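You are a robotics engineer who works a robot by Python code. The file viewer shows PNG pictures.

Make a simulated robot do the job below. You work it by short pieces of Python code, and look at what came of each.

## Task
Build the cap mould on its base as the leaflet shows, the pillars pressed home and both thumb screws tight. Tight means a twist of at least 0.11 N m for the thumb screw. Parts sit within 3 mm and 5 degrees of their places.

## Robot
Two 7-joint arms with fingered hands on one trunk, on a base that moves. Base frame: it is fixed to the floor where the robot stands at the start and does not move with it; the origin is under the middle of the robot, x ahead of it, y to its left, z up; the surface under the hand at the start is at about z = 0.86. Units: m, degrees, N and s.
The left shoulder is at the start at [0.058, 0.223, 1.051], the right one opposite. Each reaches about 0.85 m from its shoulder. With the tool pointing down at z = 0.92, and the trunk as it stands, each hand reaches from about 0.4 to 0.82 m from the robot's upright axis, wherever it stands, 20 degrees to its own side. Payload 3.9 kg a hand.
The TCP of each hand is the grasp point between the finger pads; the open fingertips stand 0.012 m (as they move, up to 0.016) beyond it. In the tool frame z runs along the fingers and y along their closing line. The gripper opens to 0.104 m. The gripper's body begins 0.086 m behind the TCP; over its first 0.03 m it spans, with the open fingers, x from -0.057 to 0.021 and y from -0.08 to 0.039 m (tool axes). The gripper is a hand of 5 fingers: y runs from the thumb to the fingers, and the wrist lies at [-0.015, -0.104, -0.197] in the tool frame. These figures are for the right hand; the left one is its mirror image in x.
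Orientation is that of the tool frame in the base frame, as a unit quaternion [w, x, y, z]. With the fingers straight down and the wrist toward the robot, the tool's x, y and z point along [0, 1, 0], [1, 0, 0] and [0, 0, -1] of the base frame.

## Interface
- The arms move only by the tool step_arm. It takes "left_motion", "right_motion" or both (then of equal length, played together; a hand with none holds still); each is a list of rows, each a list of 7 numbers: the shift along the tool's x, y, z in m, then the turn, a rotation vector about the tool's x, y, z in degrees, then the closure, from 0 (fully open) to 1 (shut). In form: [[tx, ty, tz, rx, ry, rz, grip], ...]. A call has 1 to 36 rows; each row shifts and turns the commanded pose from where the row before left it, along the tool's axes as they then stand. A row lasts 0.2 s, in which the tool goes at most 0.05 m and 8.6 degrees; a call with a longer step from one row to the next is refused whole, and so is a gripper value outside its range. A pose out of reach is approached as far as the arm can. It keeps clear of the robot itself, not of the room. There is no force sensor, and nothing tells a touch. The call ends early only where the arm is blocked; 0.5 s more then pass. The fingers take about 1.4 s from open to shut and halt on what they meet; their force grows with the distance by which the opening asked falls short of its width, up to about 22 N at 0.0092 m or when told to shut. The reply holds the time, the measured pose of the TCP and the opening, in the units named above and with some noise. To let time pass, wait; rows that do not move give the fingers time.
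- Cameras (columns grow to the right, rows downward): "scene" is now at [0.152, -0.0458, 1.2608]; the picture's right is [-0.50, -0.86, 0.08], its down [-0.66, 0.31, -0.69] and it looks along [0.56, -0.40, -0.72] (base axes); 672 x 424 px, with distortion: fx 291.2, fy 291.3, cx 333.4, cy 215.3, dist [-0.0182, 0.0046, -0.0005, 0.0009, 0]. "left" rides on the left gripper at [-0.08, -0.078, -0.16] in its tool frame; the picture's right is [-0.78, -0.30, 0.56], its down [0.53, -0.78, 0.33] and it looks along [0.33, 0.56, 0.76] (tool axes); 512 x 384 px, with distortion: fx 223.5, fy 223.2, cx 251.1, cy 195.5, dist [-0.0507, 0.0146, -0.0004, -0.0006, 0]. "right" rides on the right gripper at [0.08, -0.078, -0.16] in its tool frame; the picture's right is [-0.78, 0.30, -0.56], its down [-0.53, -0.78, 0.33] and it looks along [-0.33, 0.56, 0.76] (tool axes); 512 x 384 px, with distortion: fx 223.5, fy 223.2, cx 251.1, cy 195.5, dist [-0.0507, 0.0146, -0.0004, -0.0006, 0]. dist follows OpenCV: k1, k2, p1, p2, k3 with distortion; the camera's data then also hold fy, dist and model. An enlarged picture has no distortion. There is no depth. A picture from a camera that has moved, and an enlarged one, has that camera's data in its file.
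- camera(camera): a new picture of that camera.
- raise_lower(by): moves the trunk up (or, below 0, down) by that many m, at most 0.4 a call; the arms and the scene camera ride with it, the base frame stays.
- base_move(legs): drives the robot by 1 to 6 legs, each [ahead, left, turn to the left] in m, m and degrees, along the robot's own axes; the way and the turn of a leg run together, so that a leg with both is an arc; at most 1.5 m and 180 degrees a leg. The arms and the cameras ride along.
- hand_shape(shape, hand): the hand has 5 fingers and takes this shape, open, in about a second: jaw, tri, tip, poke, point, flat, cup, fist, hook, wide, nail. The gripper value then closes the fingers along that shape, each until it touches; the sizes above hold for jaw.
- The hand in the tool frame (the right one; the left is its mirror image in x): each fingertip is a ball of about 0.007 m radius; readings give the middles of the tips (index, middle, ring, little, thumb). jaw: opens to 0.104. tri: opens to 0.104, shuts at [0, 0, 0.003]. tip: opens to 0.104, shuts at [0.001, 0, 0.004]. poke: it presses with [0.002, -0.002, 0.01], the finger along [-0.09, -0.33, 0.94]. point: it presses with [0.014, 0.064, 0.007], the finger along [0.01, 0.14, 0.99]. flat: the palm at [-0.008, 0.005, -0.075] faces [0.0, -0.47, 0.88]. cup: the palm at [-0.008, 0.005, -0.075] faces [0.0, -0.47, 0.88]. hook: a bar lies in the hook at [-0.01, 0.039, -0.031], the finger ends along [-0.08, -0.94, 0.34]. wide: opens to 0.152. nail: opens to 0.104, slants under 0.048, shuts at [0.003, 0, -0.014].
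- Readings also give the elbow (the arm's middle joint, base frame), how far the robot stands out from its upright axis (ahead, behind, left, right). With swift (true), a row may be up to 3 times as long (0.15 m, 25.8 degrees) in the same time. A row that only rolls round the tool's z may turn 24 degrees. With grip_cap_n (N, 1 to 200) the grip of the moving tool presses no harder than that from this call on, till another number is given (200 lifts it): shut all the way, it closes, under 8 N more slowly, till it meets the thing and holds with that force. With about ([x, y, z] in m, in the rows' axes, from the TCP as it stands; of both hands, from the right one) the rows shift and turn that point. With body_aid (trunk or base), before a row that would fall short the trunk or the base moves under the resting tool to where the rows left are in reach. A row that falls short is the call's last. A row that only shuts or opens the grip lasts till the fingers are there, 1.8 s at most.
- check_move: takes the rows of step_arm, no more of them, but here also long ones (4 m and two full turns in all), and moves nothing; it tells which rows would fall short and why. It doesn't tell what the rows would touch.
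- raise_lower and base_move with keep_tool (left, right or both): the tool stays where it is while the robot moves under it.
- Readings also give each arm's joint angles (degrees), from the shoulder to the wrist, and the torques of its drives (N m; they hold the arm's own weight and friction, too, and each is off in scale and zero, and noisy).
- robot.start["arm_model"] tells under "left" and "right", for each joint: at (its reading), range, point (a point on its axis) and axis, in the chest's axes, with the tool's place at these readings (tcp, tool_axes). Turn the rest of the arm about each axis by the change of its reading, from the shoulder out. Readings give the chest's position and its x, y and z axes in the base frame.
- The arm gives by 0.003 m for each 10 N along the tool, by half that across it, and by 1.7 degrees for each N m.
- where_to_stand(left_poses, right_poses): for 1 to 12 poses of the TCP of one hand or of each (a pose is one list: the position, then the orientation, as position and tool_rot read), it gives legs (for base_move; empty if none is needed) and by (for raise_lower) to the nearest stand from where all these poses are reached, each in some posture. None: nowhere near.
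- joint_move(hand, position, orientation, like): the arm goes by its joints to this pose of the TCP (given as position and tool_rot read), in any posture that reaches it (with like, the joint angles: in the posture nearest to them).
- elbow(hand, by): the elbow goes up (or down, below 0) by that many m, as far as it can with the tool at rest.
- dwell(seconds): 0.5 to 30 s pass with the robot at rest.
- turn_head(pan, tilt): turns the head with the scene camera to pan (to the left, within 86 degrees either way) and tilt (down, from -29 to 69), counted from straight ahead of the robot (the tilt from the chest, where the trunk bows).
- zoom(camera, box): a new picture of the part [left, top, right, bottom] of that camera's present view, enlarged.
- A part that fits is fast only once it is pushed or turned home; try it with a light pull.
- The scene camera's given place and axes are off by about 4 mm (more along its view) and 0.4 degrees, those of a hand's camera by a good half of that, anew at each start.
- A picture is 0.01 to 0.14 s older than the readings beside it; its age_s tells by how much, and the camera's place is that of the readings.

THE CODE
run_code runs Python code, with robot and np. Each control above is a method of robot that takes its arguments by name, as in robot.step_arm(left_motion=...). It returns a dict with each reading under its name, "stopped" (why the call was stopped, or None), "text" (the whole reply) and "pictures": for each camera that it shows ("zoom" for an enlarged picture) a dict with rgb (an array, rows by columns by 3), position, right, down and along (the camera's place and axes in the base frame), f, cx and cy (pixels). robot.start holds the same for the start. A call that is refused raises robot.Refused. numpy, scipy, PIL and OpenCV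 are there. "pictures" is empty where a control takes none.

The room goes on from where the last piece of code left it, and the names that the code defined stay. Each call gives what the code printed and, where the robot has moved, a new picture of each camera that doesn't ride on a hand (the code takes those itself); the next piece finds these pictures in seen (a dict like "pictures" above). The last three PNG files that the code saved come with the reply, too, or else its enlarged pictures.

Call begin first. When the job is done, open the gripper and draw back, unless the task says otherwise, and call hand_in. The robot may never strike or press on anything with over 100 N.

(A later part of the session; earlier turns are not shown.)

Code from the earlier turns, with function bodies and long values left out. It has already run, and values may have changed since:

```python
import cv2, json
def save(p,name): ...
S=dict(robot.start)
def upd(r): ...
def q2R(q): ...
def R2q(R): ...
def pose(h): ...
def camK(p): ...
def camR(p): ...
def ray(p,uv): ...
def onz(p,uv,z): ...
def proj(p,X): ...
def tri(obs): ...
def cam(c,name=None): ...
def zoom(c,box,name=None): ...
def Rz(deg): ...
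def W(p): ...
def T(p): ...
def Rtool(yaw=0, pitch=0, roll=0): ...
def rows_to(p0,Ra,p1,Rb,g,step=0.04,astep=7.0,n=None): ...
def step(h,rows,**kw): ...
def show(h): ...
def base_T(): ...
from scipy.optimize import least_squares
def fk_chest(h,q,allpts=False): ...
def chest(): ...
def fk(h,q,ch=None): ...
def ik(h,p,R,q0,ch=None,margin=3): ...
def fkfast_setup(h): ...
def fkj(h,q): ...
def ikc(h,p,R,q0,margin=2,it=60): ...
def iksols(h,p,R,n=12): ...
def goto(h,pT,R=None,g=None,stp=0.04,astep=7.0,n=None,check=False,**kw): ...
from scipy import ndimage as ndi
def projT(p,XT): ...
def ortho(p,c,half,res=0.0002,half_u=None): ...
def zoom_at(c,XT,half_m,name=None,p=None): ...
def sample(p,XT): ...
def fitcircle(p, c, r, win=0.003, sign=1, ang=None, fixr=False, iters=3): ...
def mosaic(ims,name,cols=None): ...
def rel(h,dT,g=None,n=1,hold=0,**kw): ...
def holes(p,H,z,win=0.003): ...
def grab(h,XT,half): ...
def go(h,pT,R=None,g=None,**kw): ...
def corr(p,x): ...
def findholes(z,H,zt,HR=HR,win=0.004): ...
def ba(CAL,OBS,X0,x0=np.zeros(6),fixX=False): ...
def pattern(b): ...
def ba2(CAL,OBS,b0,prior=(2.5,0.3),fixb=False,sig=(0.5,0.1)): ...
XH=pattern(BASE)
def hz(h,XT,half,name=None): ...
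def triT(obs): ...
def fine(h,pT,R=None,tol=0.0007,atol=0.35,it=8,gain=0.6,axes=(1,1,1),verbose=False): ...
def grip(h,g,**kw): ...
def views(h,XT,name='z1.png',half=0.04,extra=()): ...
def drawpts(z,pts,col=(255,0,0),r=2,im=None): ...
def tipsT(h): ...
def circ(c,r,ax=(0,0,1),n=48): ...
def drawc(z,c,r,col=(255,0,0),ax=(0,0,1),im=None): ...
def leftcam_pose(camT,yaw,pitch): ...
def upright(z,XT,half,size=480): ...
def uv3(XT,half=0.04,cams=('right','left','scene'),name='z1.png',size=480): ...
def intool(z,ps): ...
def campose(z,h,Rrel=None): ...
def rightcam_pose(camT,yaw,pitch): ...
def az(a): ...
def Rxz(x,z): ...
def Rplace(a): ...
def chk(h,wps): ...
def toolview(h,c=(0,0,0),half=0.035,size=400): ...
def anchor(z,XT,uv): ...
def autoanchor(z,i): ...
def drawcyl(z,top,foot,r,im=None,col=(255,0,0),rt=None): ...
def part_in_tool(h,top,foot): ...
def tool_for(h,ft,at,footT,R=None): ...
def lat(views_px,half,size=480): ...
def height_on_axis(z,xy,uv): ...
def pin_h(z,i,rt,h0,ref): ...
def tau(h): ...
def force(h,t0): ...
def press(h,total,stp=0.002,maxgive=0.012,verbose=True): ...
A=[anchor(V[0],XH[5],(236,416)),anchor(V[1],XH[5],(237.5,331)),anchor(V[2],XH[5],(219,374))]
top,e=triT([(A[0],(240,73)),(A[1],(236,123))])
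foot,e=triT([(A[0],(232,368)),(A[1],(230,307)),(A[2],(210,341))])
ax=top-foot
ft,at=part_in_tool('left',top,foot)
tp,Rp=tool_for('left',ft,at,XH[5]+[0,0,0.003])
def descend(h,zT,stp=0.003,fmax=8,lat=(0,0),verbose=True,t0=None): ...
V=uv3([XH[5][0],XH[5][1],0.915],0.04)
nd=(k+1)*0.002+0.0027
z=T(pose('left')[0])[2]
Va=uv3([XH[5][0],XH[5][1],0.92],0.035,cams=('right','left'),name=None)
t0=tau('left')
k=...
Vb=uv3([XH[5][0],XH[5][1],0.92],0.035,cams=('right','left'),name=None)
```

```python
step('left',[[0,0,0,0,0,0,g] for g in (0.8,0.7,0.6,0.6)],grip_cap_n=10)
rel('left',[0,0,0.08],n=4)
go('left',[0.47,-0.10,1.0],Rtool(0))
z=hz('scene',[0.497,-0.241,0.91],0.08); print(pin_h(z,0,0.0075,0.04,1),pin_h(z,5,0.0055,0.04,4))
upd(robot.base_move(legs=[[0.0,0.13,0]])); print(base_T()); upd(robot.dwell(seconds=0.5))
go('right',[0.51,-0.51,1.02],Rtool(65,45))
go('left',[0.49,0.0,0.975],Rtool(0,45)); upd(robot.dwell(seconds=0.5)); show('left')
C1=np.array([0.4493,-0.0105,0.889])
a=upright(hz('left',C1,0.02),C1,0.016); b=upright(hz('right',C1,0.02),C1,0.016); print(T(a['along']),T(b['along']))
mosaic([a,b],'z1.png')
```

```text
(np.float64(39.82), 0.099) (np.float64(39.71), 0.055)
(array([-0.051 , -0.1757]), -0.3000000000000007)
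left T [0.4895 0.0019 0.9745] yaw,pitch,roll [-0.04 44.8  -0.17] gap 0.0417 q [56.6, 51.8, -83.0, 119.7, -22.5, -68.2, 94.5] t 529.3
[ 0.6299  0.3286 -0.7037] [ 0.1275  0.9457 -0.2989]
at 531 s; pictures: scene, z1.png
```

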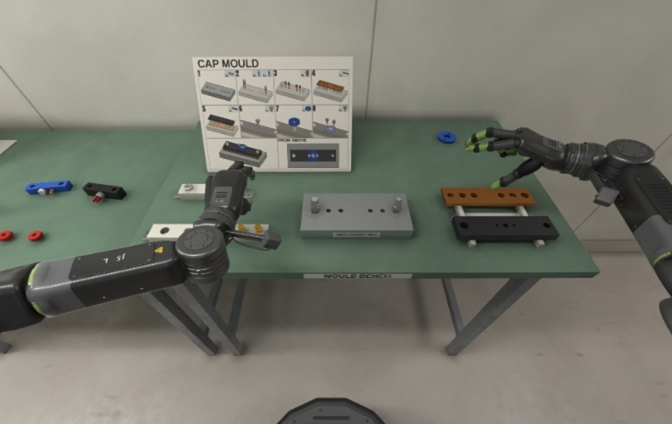

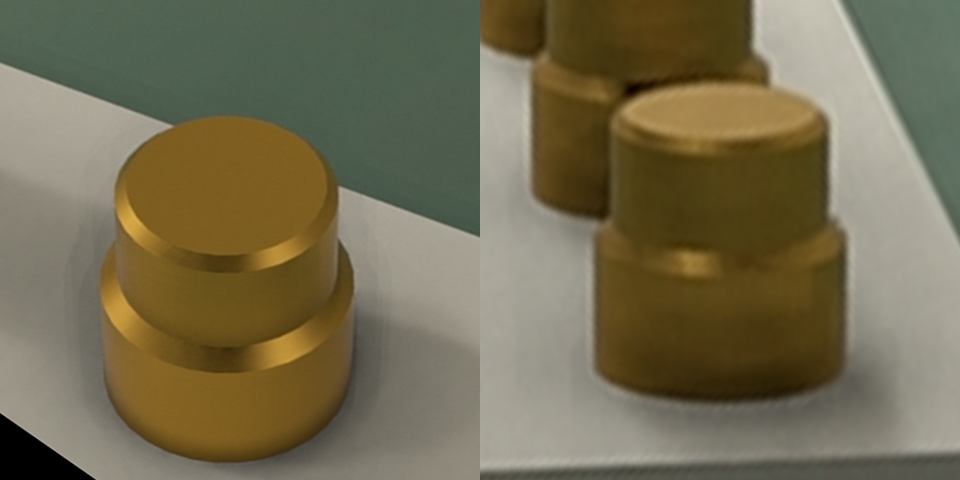

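```python
print(triT([(a,(226,184)),(b,(240,114))]),triT([(a,(227,375)),(b,(240,363))]))
ZR1=0.8812
def locate_core(h,v0):
    c=np.array([0.4495,v0,ZR1+0.0178])
    z=upright(hz(h,c-[0,0,0.008],0.025),c-[0,0,0.008],0.02)
    # silhouette of the brass part against the rack
    im=z['rgb'].astype(float); m=((im[...,0]-im[...,2])>0.42*im[...,0]+4)&(im[...,0]>im[...,1]*1.05)
    m=ndi.binary_fill_holes(ndi.binary_closing(m,iterations=4)); lab,n=ndi.label(m); m=lab==lab[240,240]
    def sil(x):
        pts=np.vstack([circ([x[0],x[1],ZR1+zz],r) for zz,r in((0,.0085),(.009,.0085),(.0168,.0073),(.0178,.0063))])
        hull=cv2.convexHull(projT(z,pts).astype(np.float32))[:,0]; return hull
    ys,xs=np.nonzero(m); box=np.array([xs.min()-.5,xs.max()+.5,ys.min()-.5,ys.max()+.5])
    def f(x):
        hl=sil(x*1e-3); return np.array([hl[:,0].min(),hl[:,0].max(),hl[:,1].min(),hl[:,1].max()])-box
    s=least_squares(f,c[:2]*1e3,diff_step=1e-3)
    im2=z['rgb'].copy(); cv2.polylines(im2,[np.round(sil(s.x*1e-3)).astype(np.int32)],True,(255,0,0),1)
    return s.x*1e-3,s.fun,im2
Rl=Rtool(0)
go('left',[0.4495,-0.0105,0.96],Rl,g=0.66); go('left',[0.4495,-0.0105,0.925],Rl,stp=0.012); upd(robot.dwell(seconds=0.5))
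xy,res,im=locate_core('left',-0.0105); print(xy,res)
mosaic([im],'z1.png')
```

```text
(array([ 0.4484, -0.0103,  0.8967]), array([1.38, 1.38])) (array([ 0.4481, -0.0106,  0.8792]), array([1.64, 1.64]))
[ 0.4477 -0.0119] [-2.1901  2.1888 -3.5338  3.3466]
at 538 s; pictures: scene, z1.png
```

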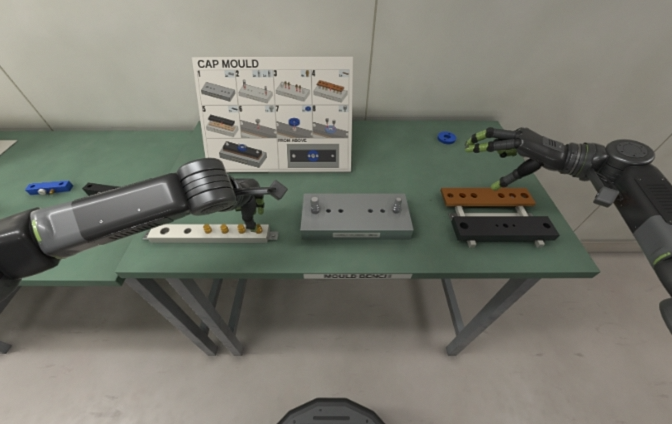

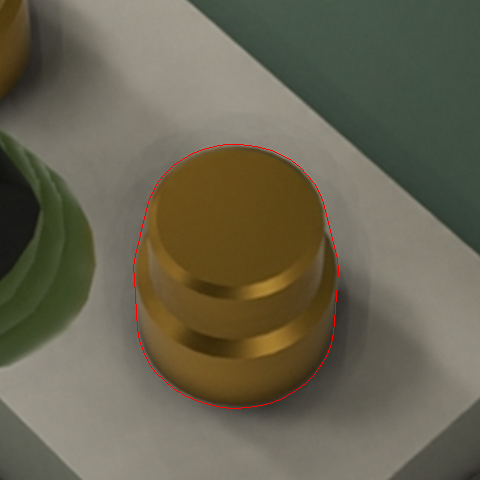

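```python
ZR1=0.8797
def pick_core(xy,cap=6):
    t=[xy[0],xy[1],ZR1+0.0128]
    go('left',t,Rl,stp=0.008); fine('left',t,Rl,it=6,tol=0.0006); show('left')
    step('left',[[0,0,0,0,0,0,g] for g in (0.72,0.76,0.8)],grip_cap_n=cap); grip('left',1.0,grip_cap_n=cap); show('left'); print([S['left_fingertips'][i] for i in(0,1,4)])
    ta=toolview('left',(0,0,0.01),0.03); t0=tau('left')
    for k in range(3):
        rel('left',[0,0,0.008],n=3); print(np.round(T(pose('left')[0])*1000,1),np.round(force('left',t0),1),S['left_finger_gap'])
    rel('left',[0,0,0.01],n=2)
    tb=toolview('left',(0,0,0.01),0.03); print([S['left_fingertips'][i] for i in(0,1,4)])
    pt=T(pose('left')[0]); sc=upright(hz('right',pt-[0,0,0.01],0.035),pt-[0,0,0.01],0.03,400)
    mosaic([ta,tb,sc],'z1.png')
pick_core([0.4486,-0.011])
```

```text
left T [ 0.4484 -0.0106  0.8913] yaw,pitch,roll [ 0.03 -0.45 -0.24] gap 0.0334 q [66.1, 46.1, -80.6, 109.7, 37.0, -71.9, 69.6] t 546.8
left T [ 0.4483 -0.0119  0.8928] yaw,pitch,roll [ 0.03 -0.61 -0.27] gap 0.0077 q [66.2, 46.2, -80.5, 109.7, 37.3, -72.0, 69.5] t 550.3
[[-0.0088, 0.0122, 0.0036], [0.0091, 0.0121, 0.0039], [0.0001, -0.0155, 0.0039]]
[448.1 -10.6 899.5] [ 3.2 -0.2 -4.2] 0.0096
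[447.5 -11.5 906.9] [ 2.7 -0.3 -4. ] 0.0096
[448.2 -11.8 916.3] [ 2.2 -0.1 -3.9] 0.0096
[[-0.0087, 0.0111, 0.004], [0.0079, 0.0112, 0.0039], [-0.0001, -0.014, 0.0024]]
at 558 s; pictures: scene, z1.png
```

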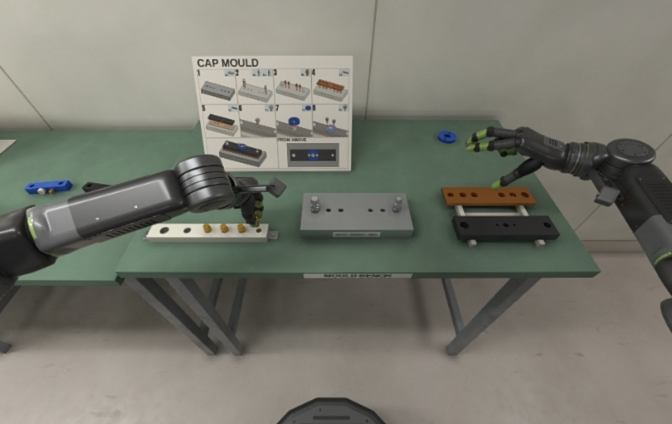

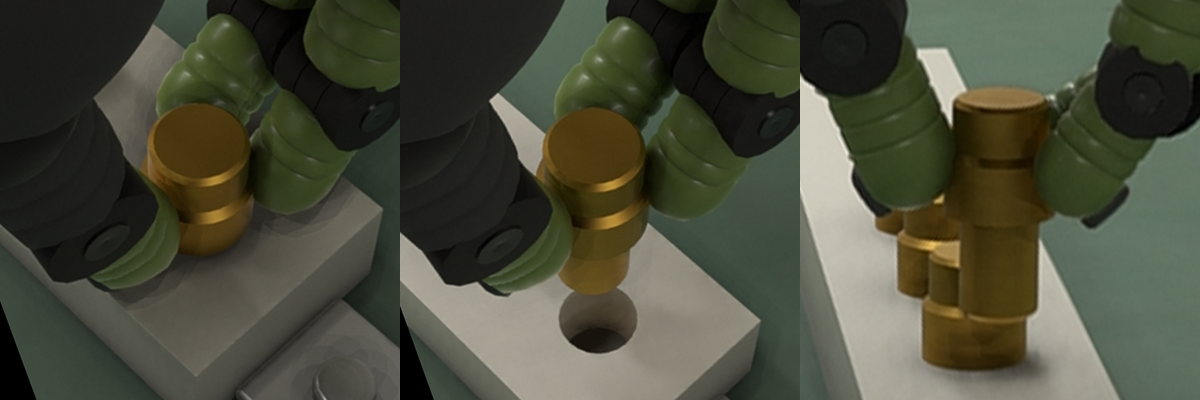

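```python
def hover_core(i,z=0.936):
    p=T(pose('left')[0]); go('left',[p[0],p[1],0.985],Rl,stp=0.015)
    go('left',[XH[i][0],XH[i][1],0.985],Rl,stp=0.025)
    t=[XH[i][0],XH[i][1],z]; go('left',t,Rl,stp=0.01); fine('left',t,Rl,it=2); upd(robot.dwell(seconds=0.5)); show('left')
hover_core(1)
V=uv3([XH[1][0],XH[1][1],0.915],0.03)
mosaic(uv3([XH[1][0],XH[1][1]+0.02,0.95],0.06,cams=('right','scene'),name=None),'z2.png')
```

```text
left T [ 0.4974 -0.176   0.9365] yaw,pitch,roll [-0.54  0.03 -0.16] gap 0.0076 q [75.4, 17.6, -82.0, 89.6, 39.9, -80.7, 72.9] t 567.8
at 573 s; pictures: scene, z1.png, z2.png
```

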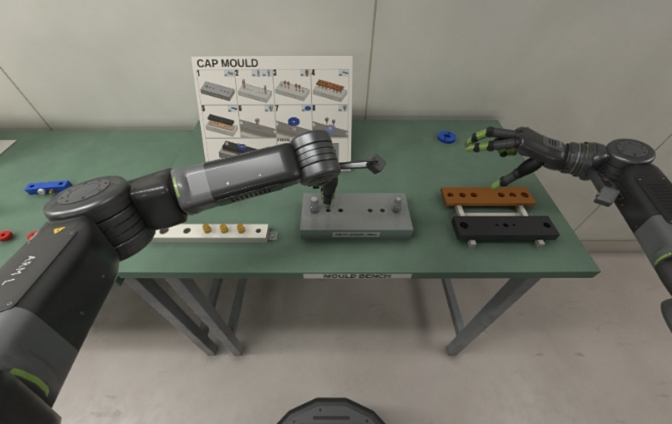

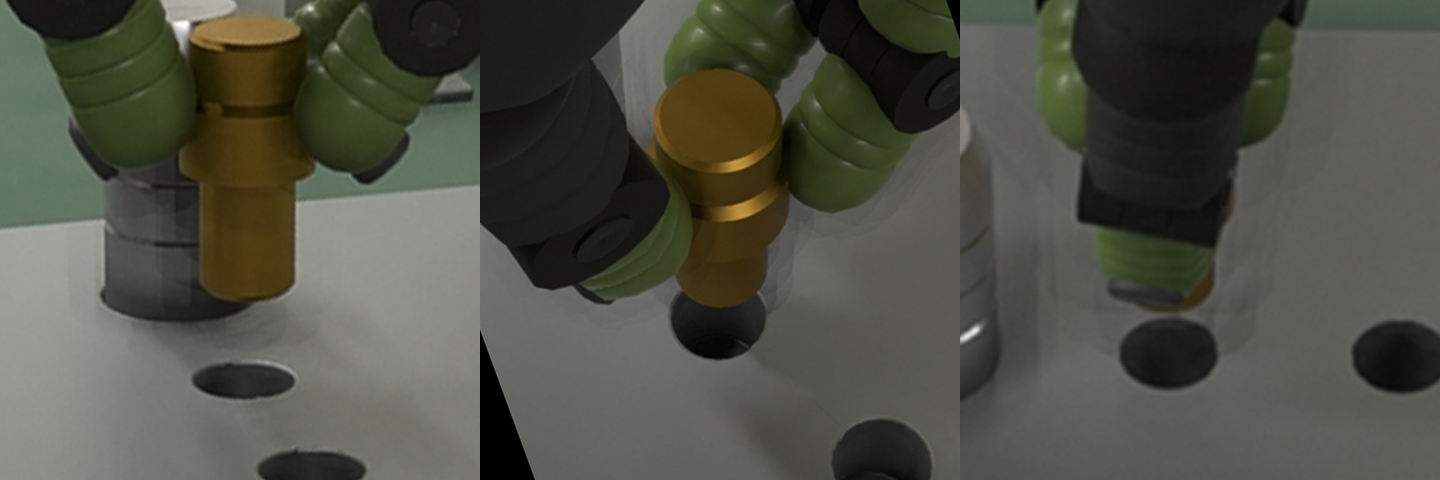

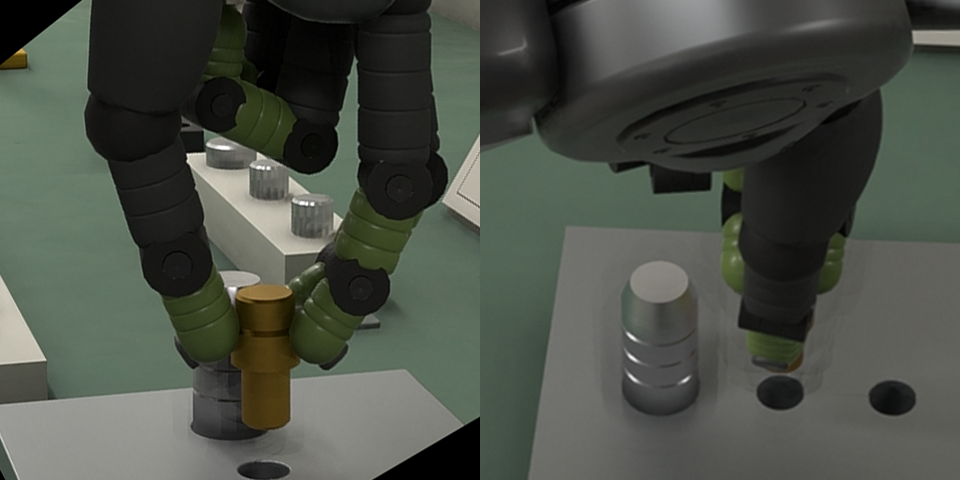

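```python
def insert_core(i,d,zrim):
    p=T(pose('left')[0])+d; t=[p[0],p[1],zrim+0.002]
    go('left',t,Rl,stp=0.003); fine('left',t,Rl,it=5,tol=0.0006); show('left')
    Va=uv3([XH[i][0],XH[i][1],0.905],0.025,cams=('right','left'),name=None,size=400)
    ok=descend('left',zrim-0.0165,0.0025,5)
    Vb=uv3([XH[i][0],XH[i][1],0.905],0.025,cams=('right','left'),name=None,size=400)
    mosaic(Va+Vb,'z1.png',2); return ok
insert_core(1,lat([(V[0],-3),(V[1],-4),(V[2],1)],0.03),0.9365-0.0125)
```

```text
left T [ 0.4963 -0.1755  0.9259] yaw,pitch,roll [-0.06  0.25 -0.04] gap 0.0079 q [74.3, 17.2, -82.5, 89.1, 38.4, -80.3, 73.7] t 580.5
0 [ 498.9 -174.9  923.4] lag -0.2 F [-0.6  0.4  0.6] 0.0079
1 [ 497.6 -176.4  922.1] lag 0.8 F [-0.7  0.7  0.3] 0.0079
2 [ 497.6 -177.3  918.1] lag -0.9 F [-0.8  0.4  0.4] 0.0079
3 [ 496.2 -176.1  917.5] lag 0.8 F [-0.9  0.5  0.7] 0.0079
4 [ 497.6 -175.7  915. ] lag 0.6 F [-0.7  0.4  0.4] 0.0079
5 [ 496.9 -176.2  911.3] lag -0.8 F [-0.8  0.6  0.5] 0.0079
6 [ 498.  -176.2  910.7] lag 0.9 F [ 0.9 -0.4 -2. ] 0.0079
7 [ 498.1 -176.2  908.9] lag 1.4 F [-0.3  0.3  1.9] 0.0079
at 591 s; pictures: scene, z1.png
```

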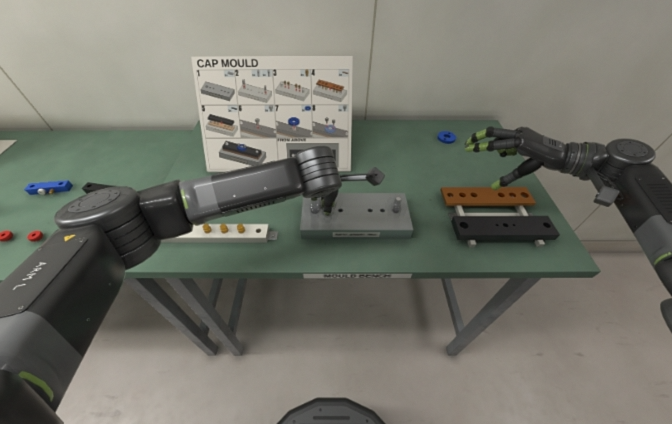

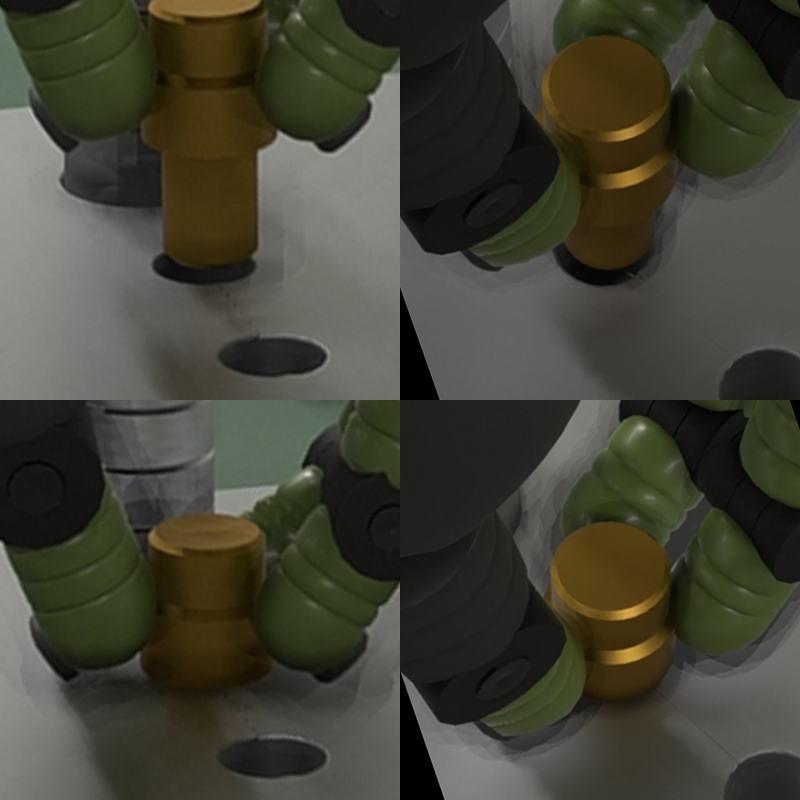

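```python
def release_core(push=0.004):
    t0=tau('left'); rel('left',[0,0,-push],n=2,hold=1); print('push',np.round(force('left',t0),1),T(pose('left')[0]))
    rel('left',[0,0,push+0.0015],n=2)
    step('left',[[0,0,0,0,0,0,g] for g in (0.85,0.8,0.75,0.7,0.66,0.66)]); rel('left',[0,0,0.02],n=4); rel('left',[0,0,0.055],n=3)
def fetch_core(v0):
    go('left',[0.449,v0,0.985],Rl,g=0.66); go('left',[0.449,v0,0.925],Rl,stp=0.015); upd(robot.dwell(seconds=0.5))
    xy,res,im=locate_core('left',v0); print(xy,res); assert abs(xy[0]-0.449)<0.003 and abs(xy[1]-v0)<0.003
    pick_core(xy)
release_core()
fetch_core(0.029)
hover_core(2)
V=uv3([XH[2][0],XH[2][1],0.915],0.03,name='z2.png')
```

```text
push [-1.   0.8  5.7] [ 0.4977 -0.1762  0.9085]
[0.4488 0.0284] [-0.8962  0.896  -1.2043  1.1366]
left T [0.4487 0.0279 0.8926] yaw,pitch,roll [ 0.04 -0.25  0.04] gap 0.0347 q [66.0, 52.0, -79.7, 110.5, 39.0, -68.5, 65.9] t 608.8
left T [0.4484 0.0279 0.8924] yaw,pitch,roll [ 0.04 -0.25  0.04] gap 0.01 q [66.0, 52.0, -79.8, 110.5, 38.9, -68.5, 65.9] t 612.7
[[-0.0091, 0.0115, 0.0034], [0.0092, 0.0125, 0.004], [-0.0003, -0.012, 0.0034]]
[447.7  26.5 901.8] [ 1.8 -0.4 -1.6] 0.0096
[447.   27.4 909.5] [ 1.1 -0.4 -0.8] 0.0096
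[448.8  27.1 917.2] [ 0.  -0.1  0.3] 0.0094
[[-0.0079, 0.0116, 0.0033], [0.0106, 0.012, 0.0036], [-0.0003, -0.012, 0.0034]]
left T [ 0.4959 -0.2054  0.9362] yaw,pitch,roll [ 0.04  0.12 -0.23] gap 0.0087 q [75.2, 12.5, -82.2, 86.0, 38.7, -81.8, 74.4] t 629.7
at 633 s; pictures: scene, z1.png, z2.png
```

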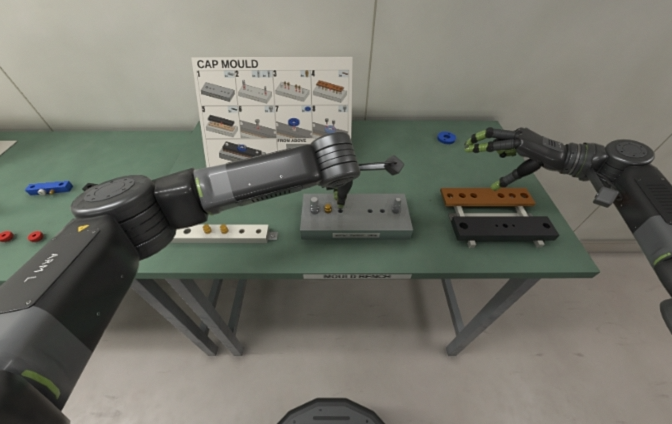

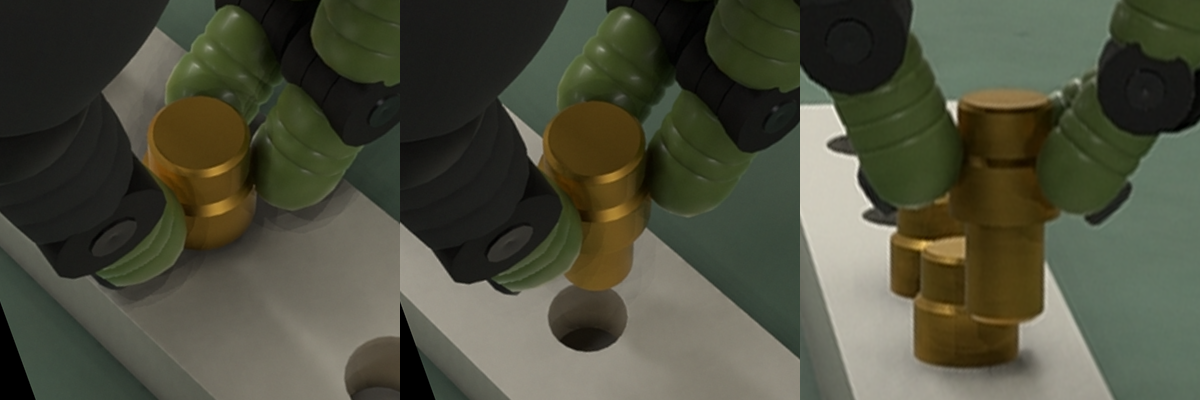

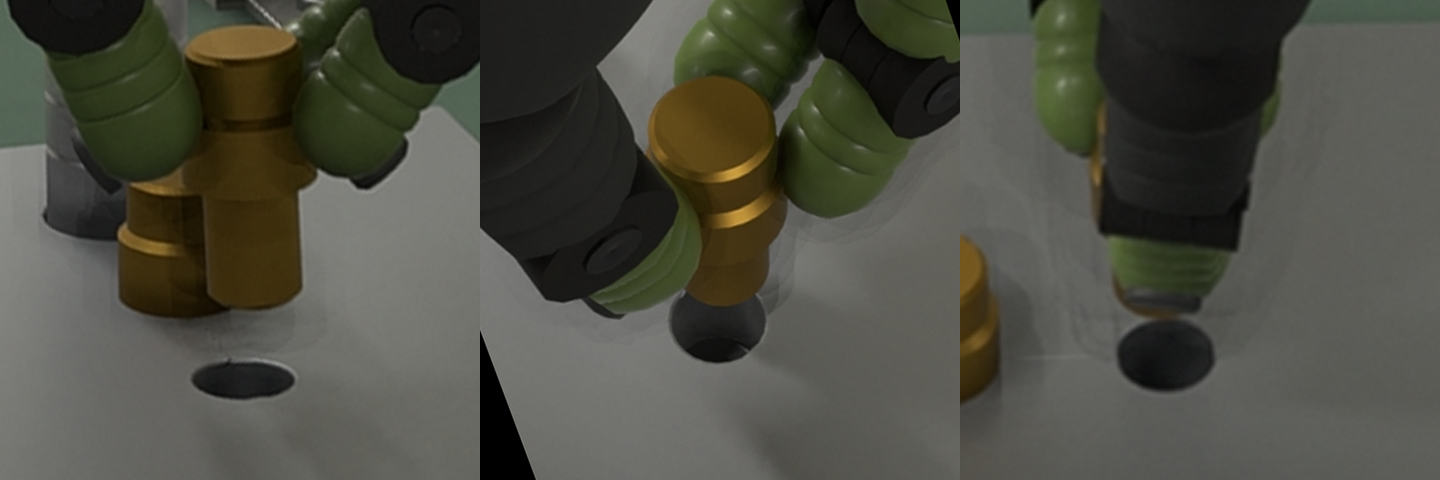

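```python
def insert_core2(i,holes_uv,top_uv,foot_uv):
    A=[anchor(V[k],XH[i],holes_uv[k]) for k in range(2)]
    top,e1=triT([(A[k],top_uv[k]) for k in range(2)]); foot,e2=triT([(A[k],foot_uv[k]) for k in range(2)])
    ax=top-foot; print('foot off',np.round((foot-XH[i])*1000,1),e1,e2,'len',np.linalg.norm(ax),'tilt',np.degrees(ax/np.linalg.norm(ax))[:2])
    ft,at=part_in_tool('left',top,foot); tp,Rp=tool_for('left',ft,at,XH[i]+[0,0,0.002])
    go('left',tp,Rp,stp=0.003,astep=1); fine('left',tp,Rp,it=5,tol=0.0006); show('left')
    Va=uv3([XH[i][0],XH[i][1],0.905],0.025,cams=('right','left'),name=None,size=400)
    ok=descend('left',tp[2]-0.002-0.0160,0.0025,5)
    Vb=uv3([XH[i][0],XH[i][1],0.905],0.025,cams=('right','left'),name=None,size=400)
    mosaic(Va+Vb,'z1.png',2); return ok
insert_core2(2,[(244,379),(237.5,322)],[(243,43),(233,126)],[(254.5,293),(246,270)])
```

```text
foot off [ 1.5  0.1 11.6] [0.05 0.05] [0.12 0.12] len 0.03297615644424024 tilt [-2.6041  1.01  ]
left T [ 0.4955 -0.206   0.927 ] yaw,pitch,roll [ 0.05 -2.52  0.81] gap 0.0089 q [74.9, 11.4, -82.1, 83.2, 40.7, -82.1, 72.3] t 635.7
0 [ 497.  -205.4  924.5] lag -0.2 F [-1.   0.1  2.7] 0.0087
1 [ 497.  -205.6  924. ] lag 1.6 F [-0.3 -0.4  4.1] 0.0092
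2 [ 496.2 -204.9  922. ] lag 1.9 F [-1.4 -0.7  6.6] 0.0097
at 642 s; pictures: scene, z1.png
```

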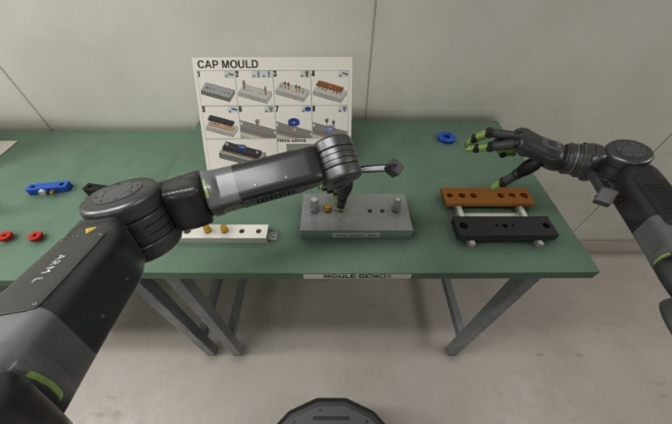

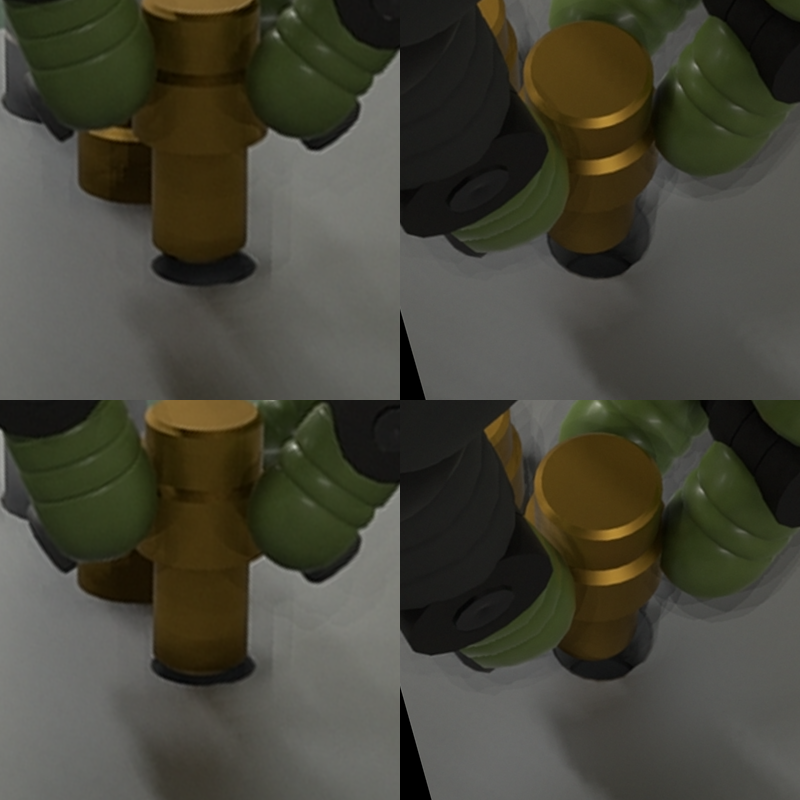

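```python
rel('left',[0,0,0.0065],n=2,hold=1); show('left')
rel('left',[0.0,-0.002,0],hold=2); show('left')
V=uv3([XH[2][0],XH[2][1],0.908],0.025)
```

```text
left T [ 0.4965 -0.2053  0.9257] yaw,pitch,roll [-0.04 -2.52  0.81] gap 0.0098 q [74.7, 11.3, -81.9, 82.9, 40.5, -82.0, 72.1] t 645.6
left T [ 0.4968 -0.2078  0.9257] yaw,pitch,roll [-0.04 -2.52  0.81] gap 0.0098 q [74.7, 10.9, -81.9, 82.6, 40.5, -82.0, 72.2] t 646.5
at 650 s; pictures: scene, z1.png
```

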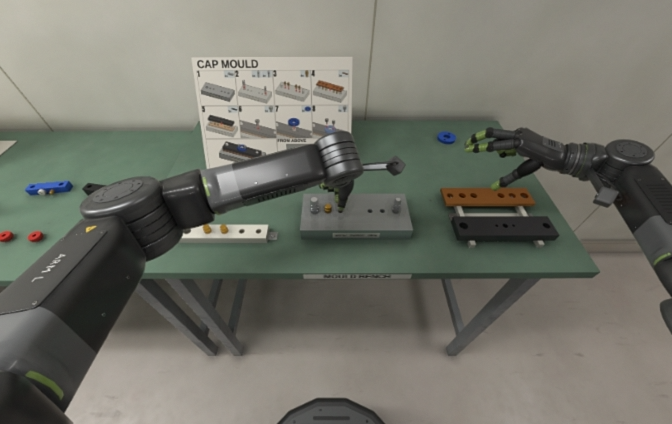

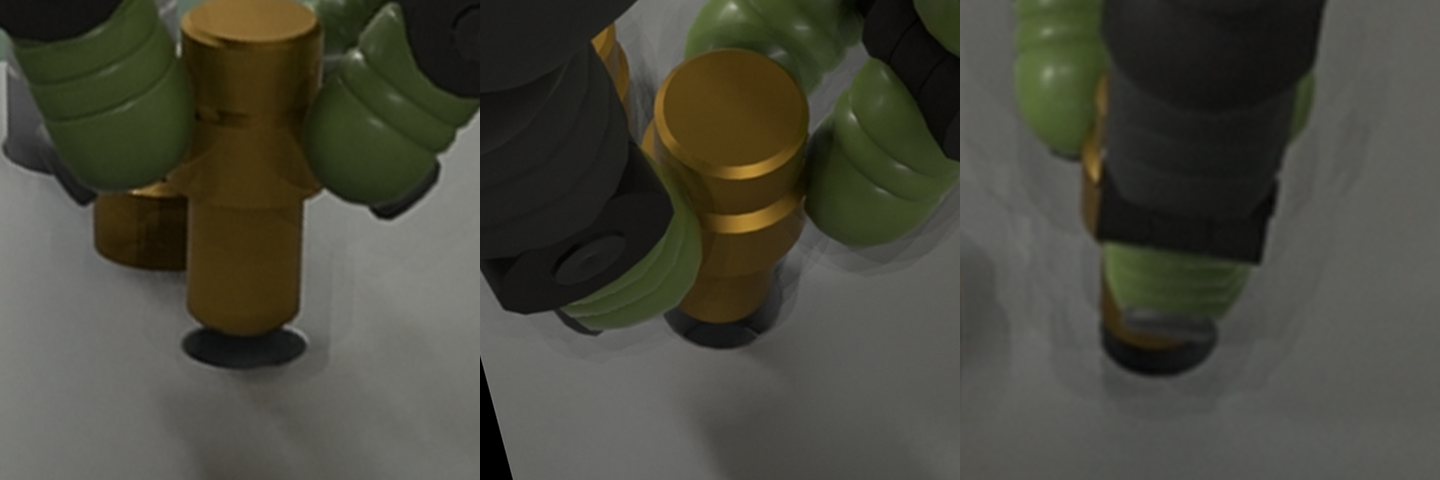

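```python
rel('left',[0,-0.0005,-0.001],hold=1)
print(descend('left',0.9075,0.0022,4,lat=(0,0.0006)))
V=uv3([XH[2][0],XH[2][1],0.908],0.025)
```

```text
0 [ 497.1 -208.4  923.8] lag 0.7 F [ 0.5 -0.4 -0.6] 0.0109
1 [ 495.9 -208.   920.5] lag -0.7 F [ 0.7 -0.3 -0.9] 0.0105
2 [ 496.8 -208.5  919.1] lag -0.1 F [-0.3  0.1  0.3] 0.009
3 [ 496.7 -208.6  917.4] lag 0.1 F [-0.9  0.2  0.7] 0.009
4 [ 495.4 -208.6  915.3] lag -0.0 F [-0.9  0.4  0.6] 0.009
5 [ 495.9 -208.2  913.7] lag 0.3 F [-0.7  0.4  0.5] 0.009
6 [ 495.8 -208.2  911.7] lag 0.3 F [-0.5  0.6  0.5] 0.0079
7 [ 496.1 -208.5  909. ] lag -0.5 F [-0.5  0.6  0.7] 0.0078
8 [ 496.5 -208.1  909.3] lag 1.8 F [0.3 0.3 1.1] 0.0078
True
at 663 s; pictures: scene, z1.png
```

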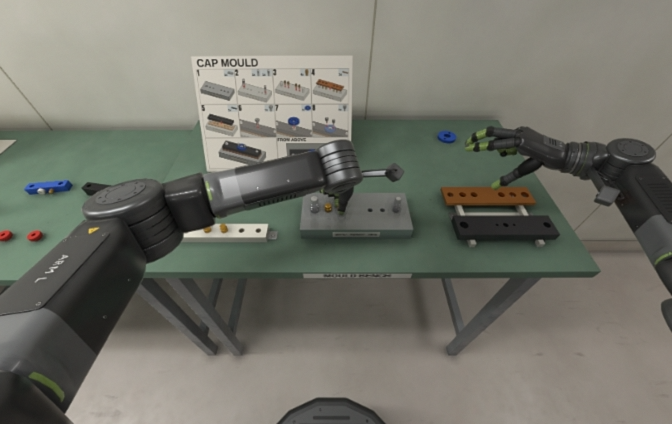

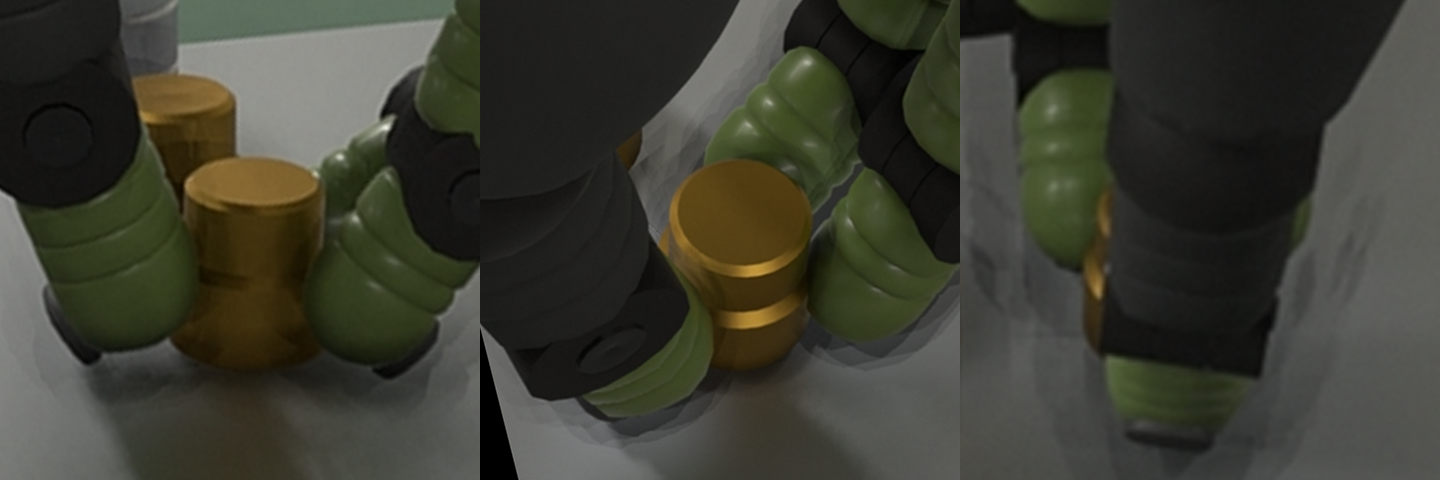

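```python
rel('left',[0,0.001,0],hold=1)
release_core()
go('left',[0.46,-0.05,0.99],Rl)
upd(robot.base_move(legs=[[0.0,-0.10,0]])); print(base_T()); upd(robot.dwell(seconds=0.5))
go('right',[0.49,-0.57,1.02],Rtool(55,45))
fetch_core(0.0685)
hover_core(3,0.932)
V=uv3([XH[3][0],XH[3][1],0.915],0.03,name='z2.png')
```

```text
push [1.  0.9 5.4] [ 0.4966 -0.2078  0.9089]
(array([-0.053 , -0.2765]), -0.8000000000000007)
[0.4492 0.069 ] [-0.6458  0.6454 -1.5284  1.466 ]
left T [0.4485 0.0691 0.8918] yaw,pitch,roll [ 0.04 -0.    0.  ] gap 0.0352 q [63.6, 68.9, -77.5, 104.6, 50.0, -51.7, 48.2] t 693.6
left T [0.4486 0.0684 0.8908] yaw,pitch,roll [ 0.04 -0.    0.  ] gap 0.0147 q [63.6, 68.9, -77.5, 104.6, 50.1, -51.7, 48.2] t 696.6
[[-0.009, 0.0141, 0.0041], [0.0092, 0.0131, 0.0035], [-0.0005, -0.0135, 0.0037]]
[449.7  68.2 899. ] [ 0.6  0.3 -2.3] 0.0109
[448.6  68.  909.4] [ 2.   0.  -2.7] 0.0101
[449.7  68.9 917.8] [ 1.3  0.1 -2.2] 0.0101
[[-0.0089, 0.0133, 0.0042], [0.0081, 0.0119, 0.0041], [-0.0012, -0.014, 0.0035]]
left T [ 0.4963 -0.2765  0.9308] yaw,pitch,roll [ 0.29 -0.23 -0.12] gap 0.0115 q [74.6, 16.9, -81.4, 89.2, 38.9, -81.4, 73.4] t 714.6
at 717 s; pictures: scene, z1.png, z2.png
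```

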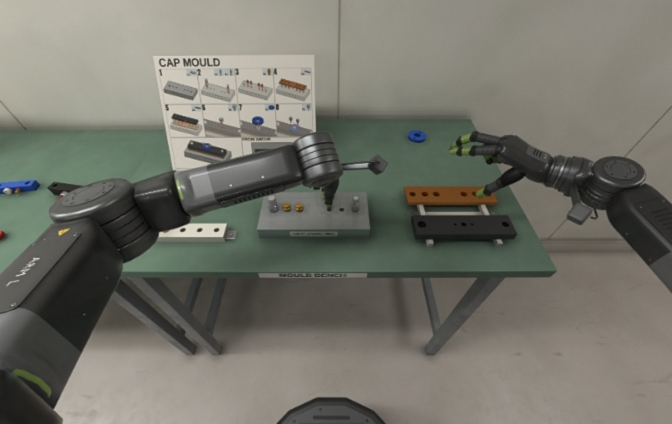

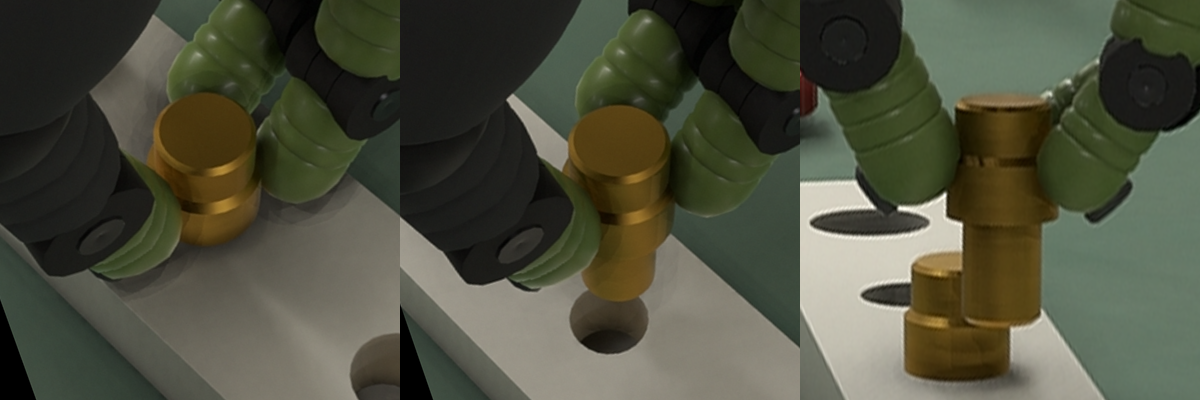

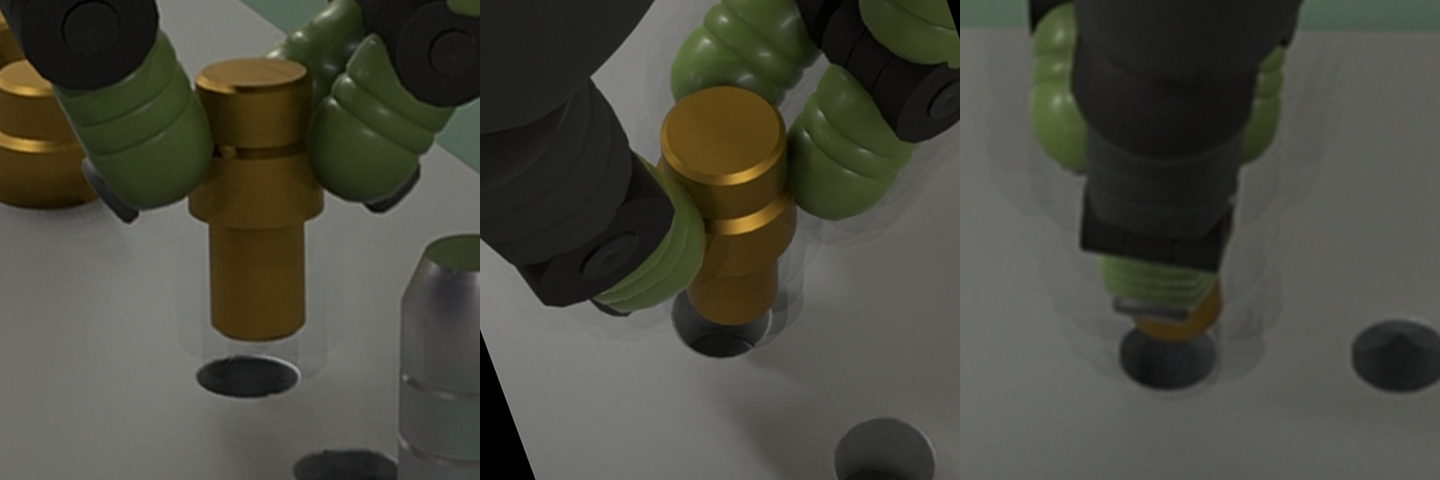

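```python
d=lat([(V[0],-10),(V[1],-12),(V[2],-8.5)],0.03); print(d)
t=T(pose('left')[0])+d+[0,0,-0.005]
go('left',t,Rl,stp=0.003); fine('left',t,Rl,it=5,tol=0.0006); show('left')
V=uv3([XH[3][0],XH[3][1],0.908],0.025)
```

```text
[-0.0009  0.0011  0.    ]
left T [ 0.4959 -0.2752  0.9261] yaw,pitch,roll [-0.22  0.13  0.19] gap 0.0115 q [74.9, 17.2, -82.8, 89.4, 38.9, -80.5, 73.8] t 723.9
at 727 s; pictures: scene, z1.png
```

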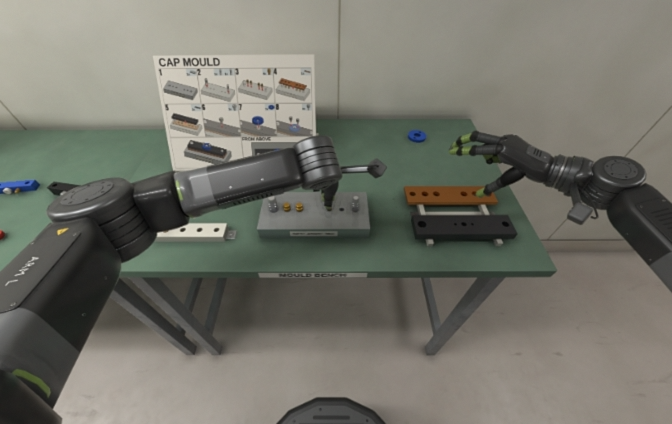

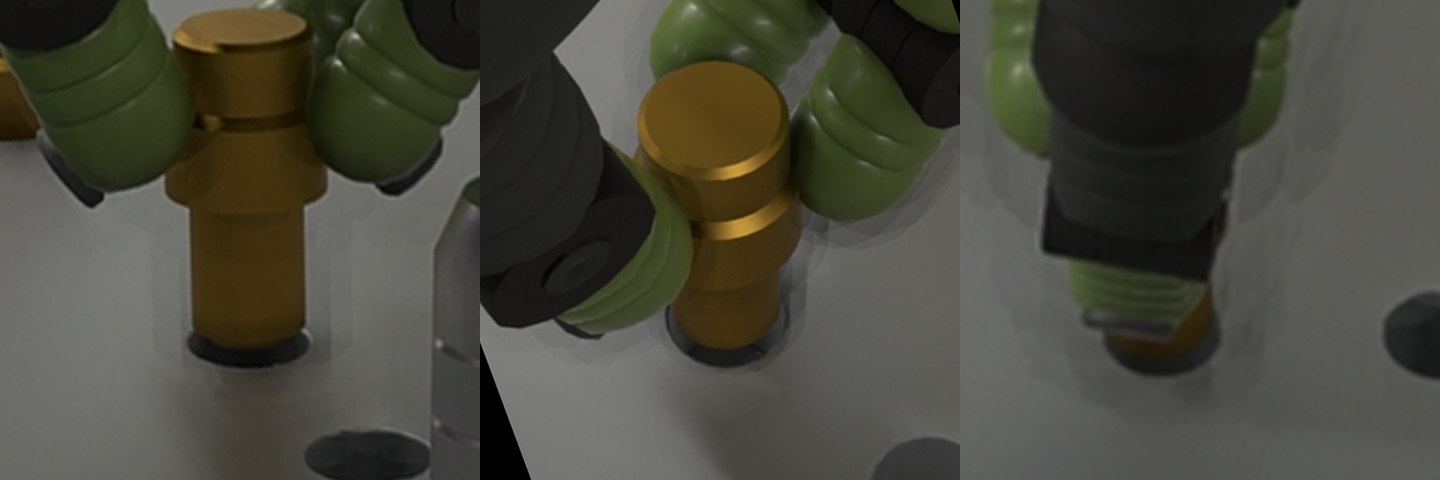

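```python
ok=descend('left',0.9085,0.0025,4); print(ok)
V=uv3([XH[3][0],XH[3][1],0.908],0.025,name='z0.png')
if ok:
    release_core()
    go('right',[0.48,-0.585,1.02],Rtool(52,45))
    fetch_core(0.109)
    hover_core(4,0.932)
    V=uv3([XH[4][0],XH[4][1],0.915],0.03,name='z2.png')
```

```text
0 [ 495.8 -275.7  923.8] lag -0.1 F [-0.5  0.   0.6] 0.0115
1 [ 495.3 -274.1  922.4] lag 0.7 F [-0.7  0.5  0.8] 0.0115
2 [ 495.7 -274.4  919.1] lag -0.4 F [-0.6  0.3  0.9] 0.0112
3 [ 496.1 -274.5  915.9] lag -1.4 F [-0.5 -0.1  2.3] 0.0112
4 [ 495.6 -276.   914.2] lag -0.9 F [-0.3 -0.8  2.5] 0.0112
5 [ 494.9 -275.1  912.7] lag -0.2 F [ 0.7 -2.   0.9] 0.0112
6 [ 494.  -275.5  910.4] lag -0.3 F [ 0.4 -2.8  2.3] 0.0112
7 [ 495.3 -275.   908.5] lag 0.0 F [ 0.6 -2.8  2.8] 0.0112
True
push [-1.8  1.6  6.5] [ 0.4951 -0.2764  0.9083]
[0.449  0.1075] [-1.5025  1.5017 -1.55    1.4442]
left T [0.4489 0.1061 0.8934] yaw,pitch,roll [-0.38 -0.09  0.07] gap 0.0341 q [61.4, 71.8, -74.8, 101.0, 55.2, -48.2, 40.2] t 761.8
left T [0.4489 0.1065 0.8934] yaw,pitch,roll [-0.38 -0.12  0.23] gap 0.0107 q [61.4, 71.9, -74.8, 101.0, 55.2, -48.2, 40.2] t 765.7
[[-0.009, 0.0102, 0.0045], [0.008, 0.0118, 0.0043], [0.0003, -0.0143, 0.0033]]
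[450.2 108.2 901.1] [ 0.9  0.  -1.7] 0.0116
[449.  106.6 909.5] [ 1.  -0.2 -2. ] 0.0098
[448.8 107.  916.5] [ 0.7 -0.1 -1.7] 0.0098
[[-0.0086, 0.0102, 0.0037], [0.0079, 0.0124, 0.0047], [0.0002, -0.0146, 0.0032]]
left T [ 0.496  -0.3076  0.9327] yaw,pitch,roll [ 0.04  0.09 -0.07] gap 0.0095 q [75.3, 11.8, -82.0, 85.2, 38.6, -82.1, 74.2] t 784.8
at 788 s; pictures: scene, z0.png, z1.png, z2.png
```

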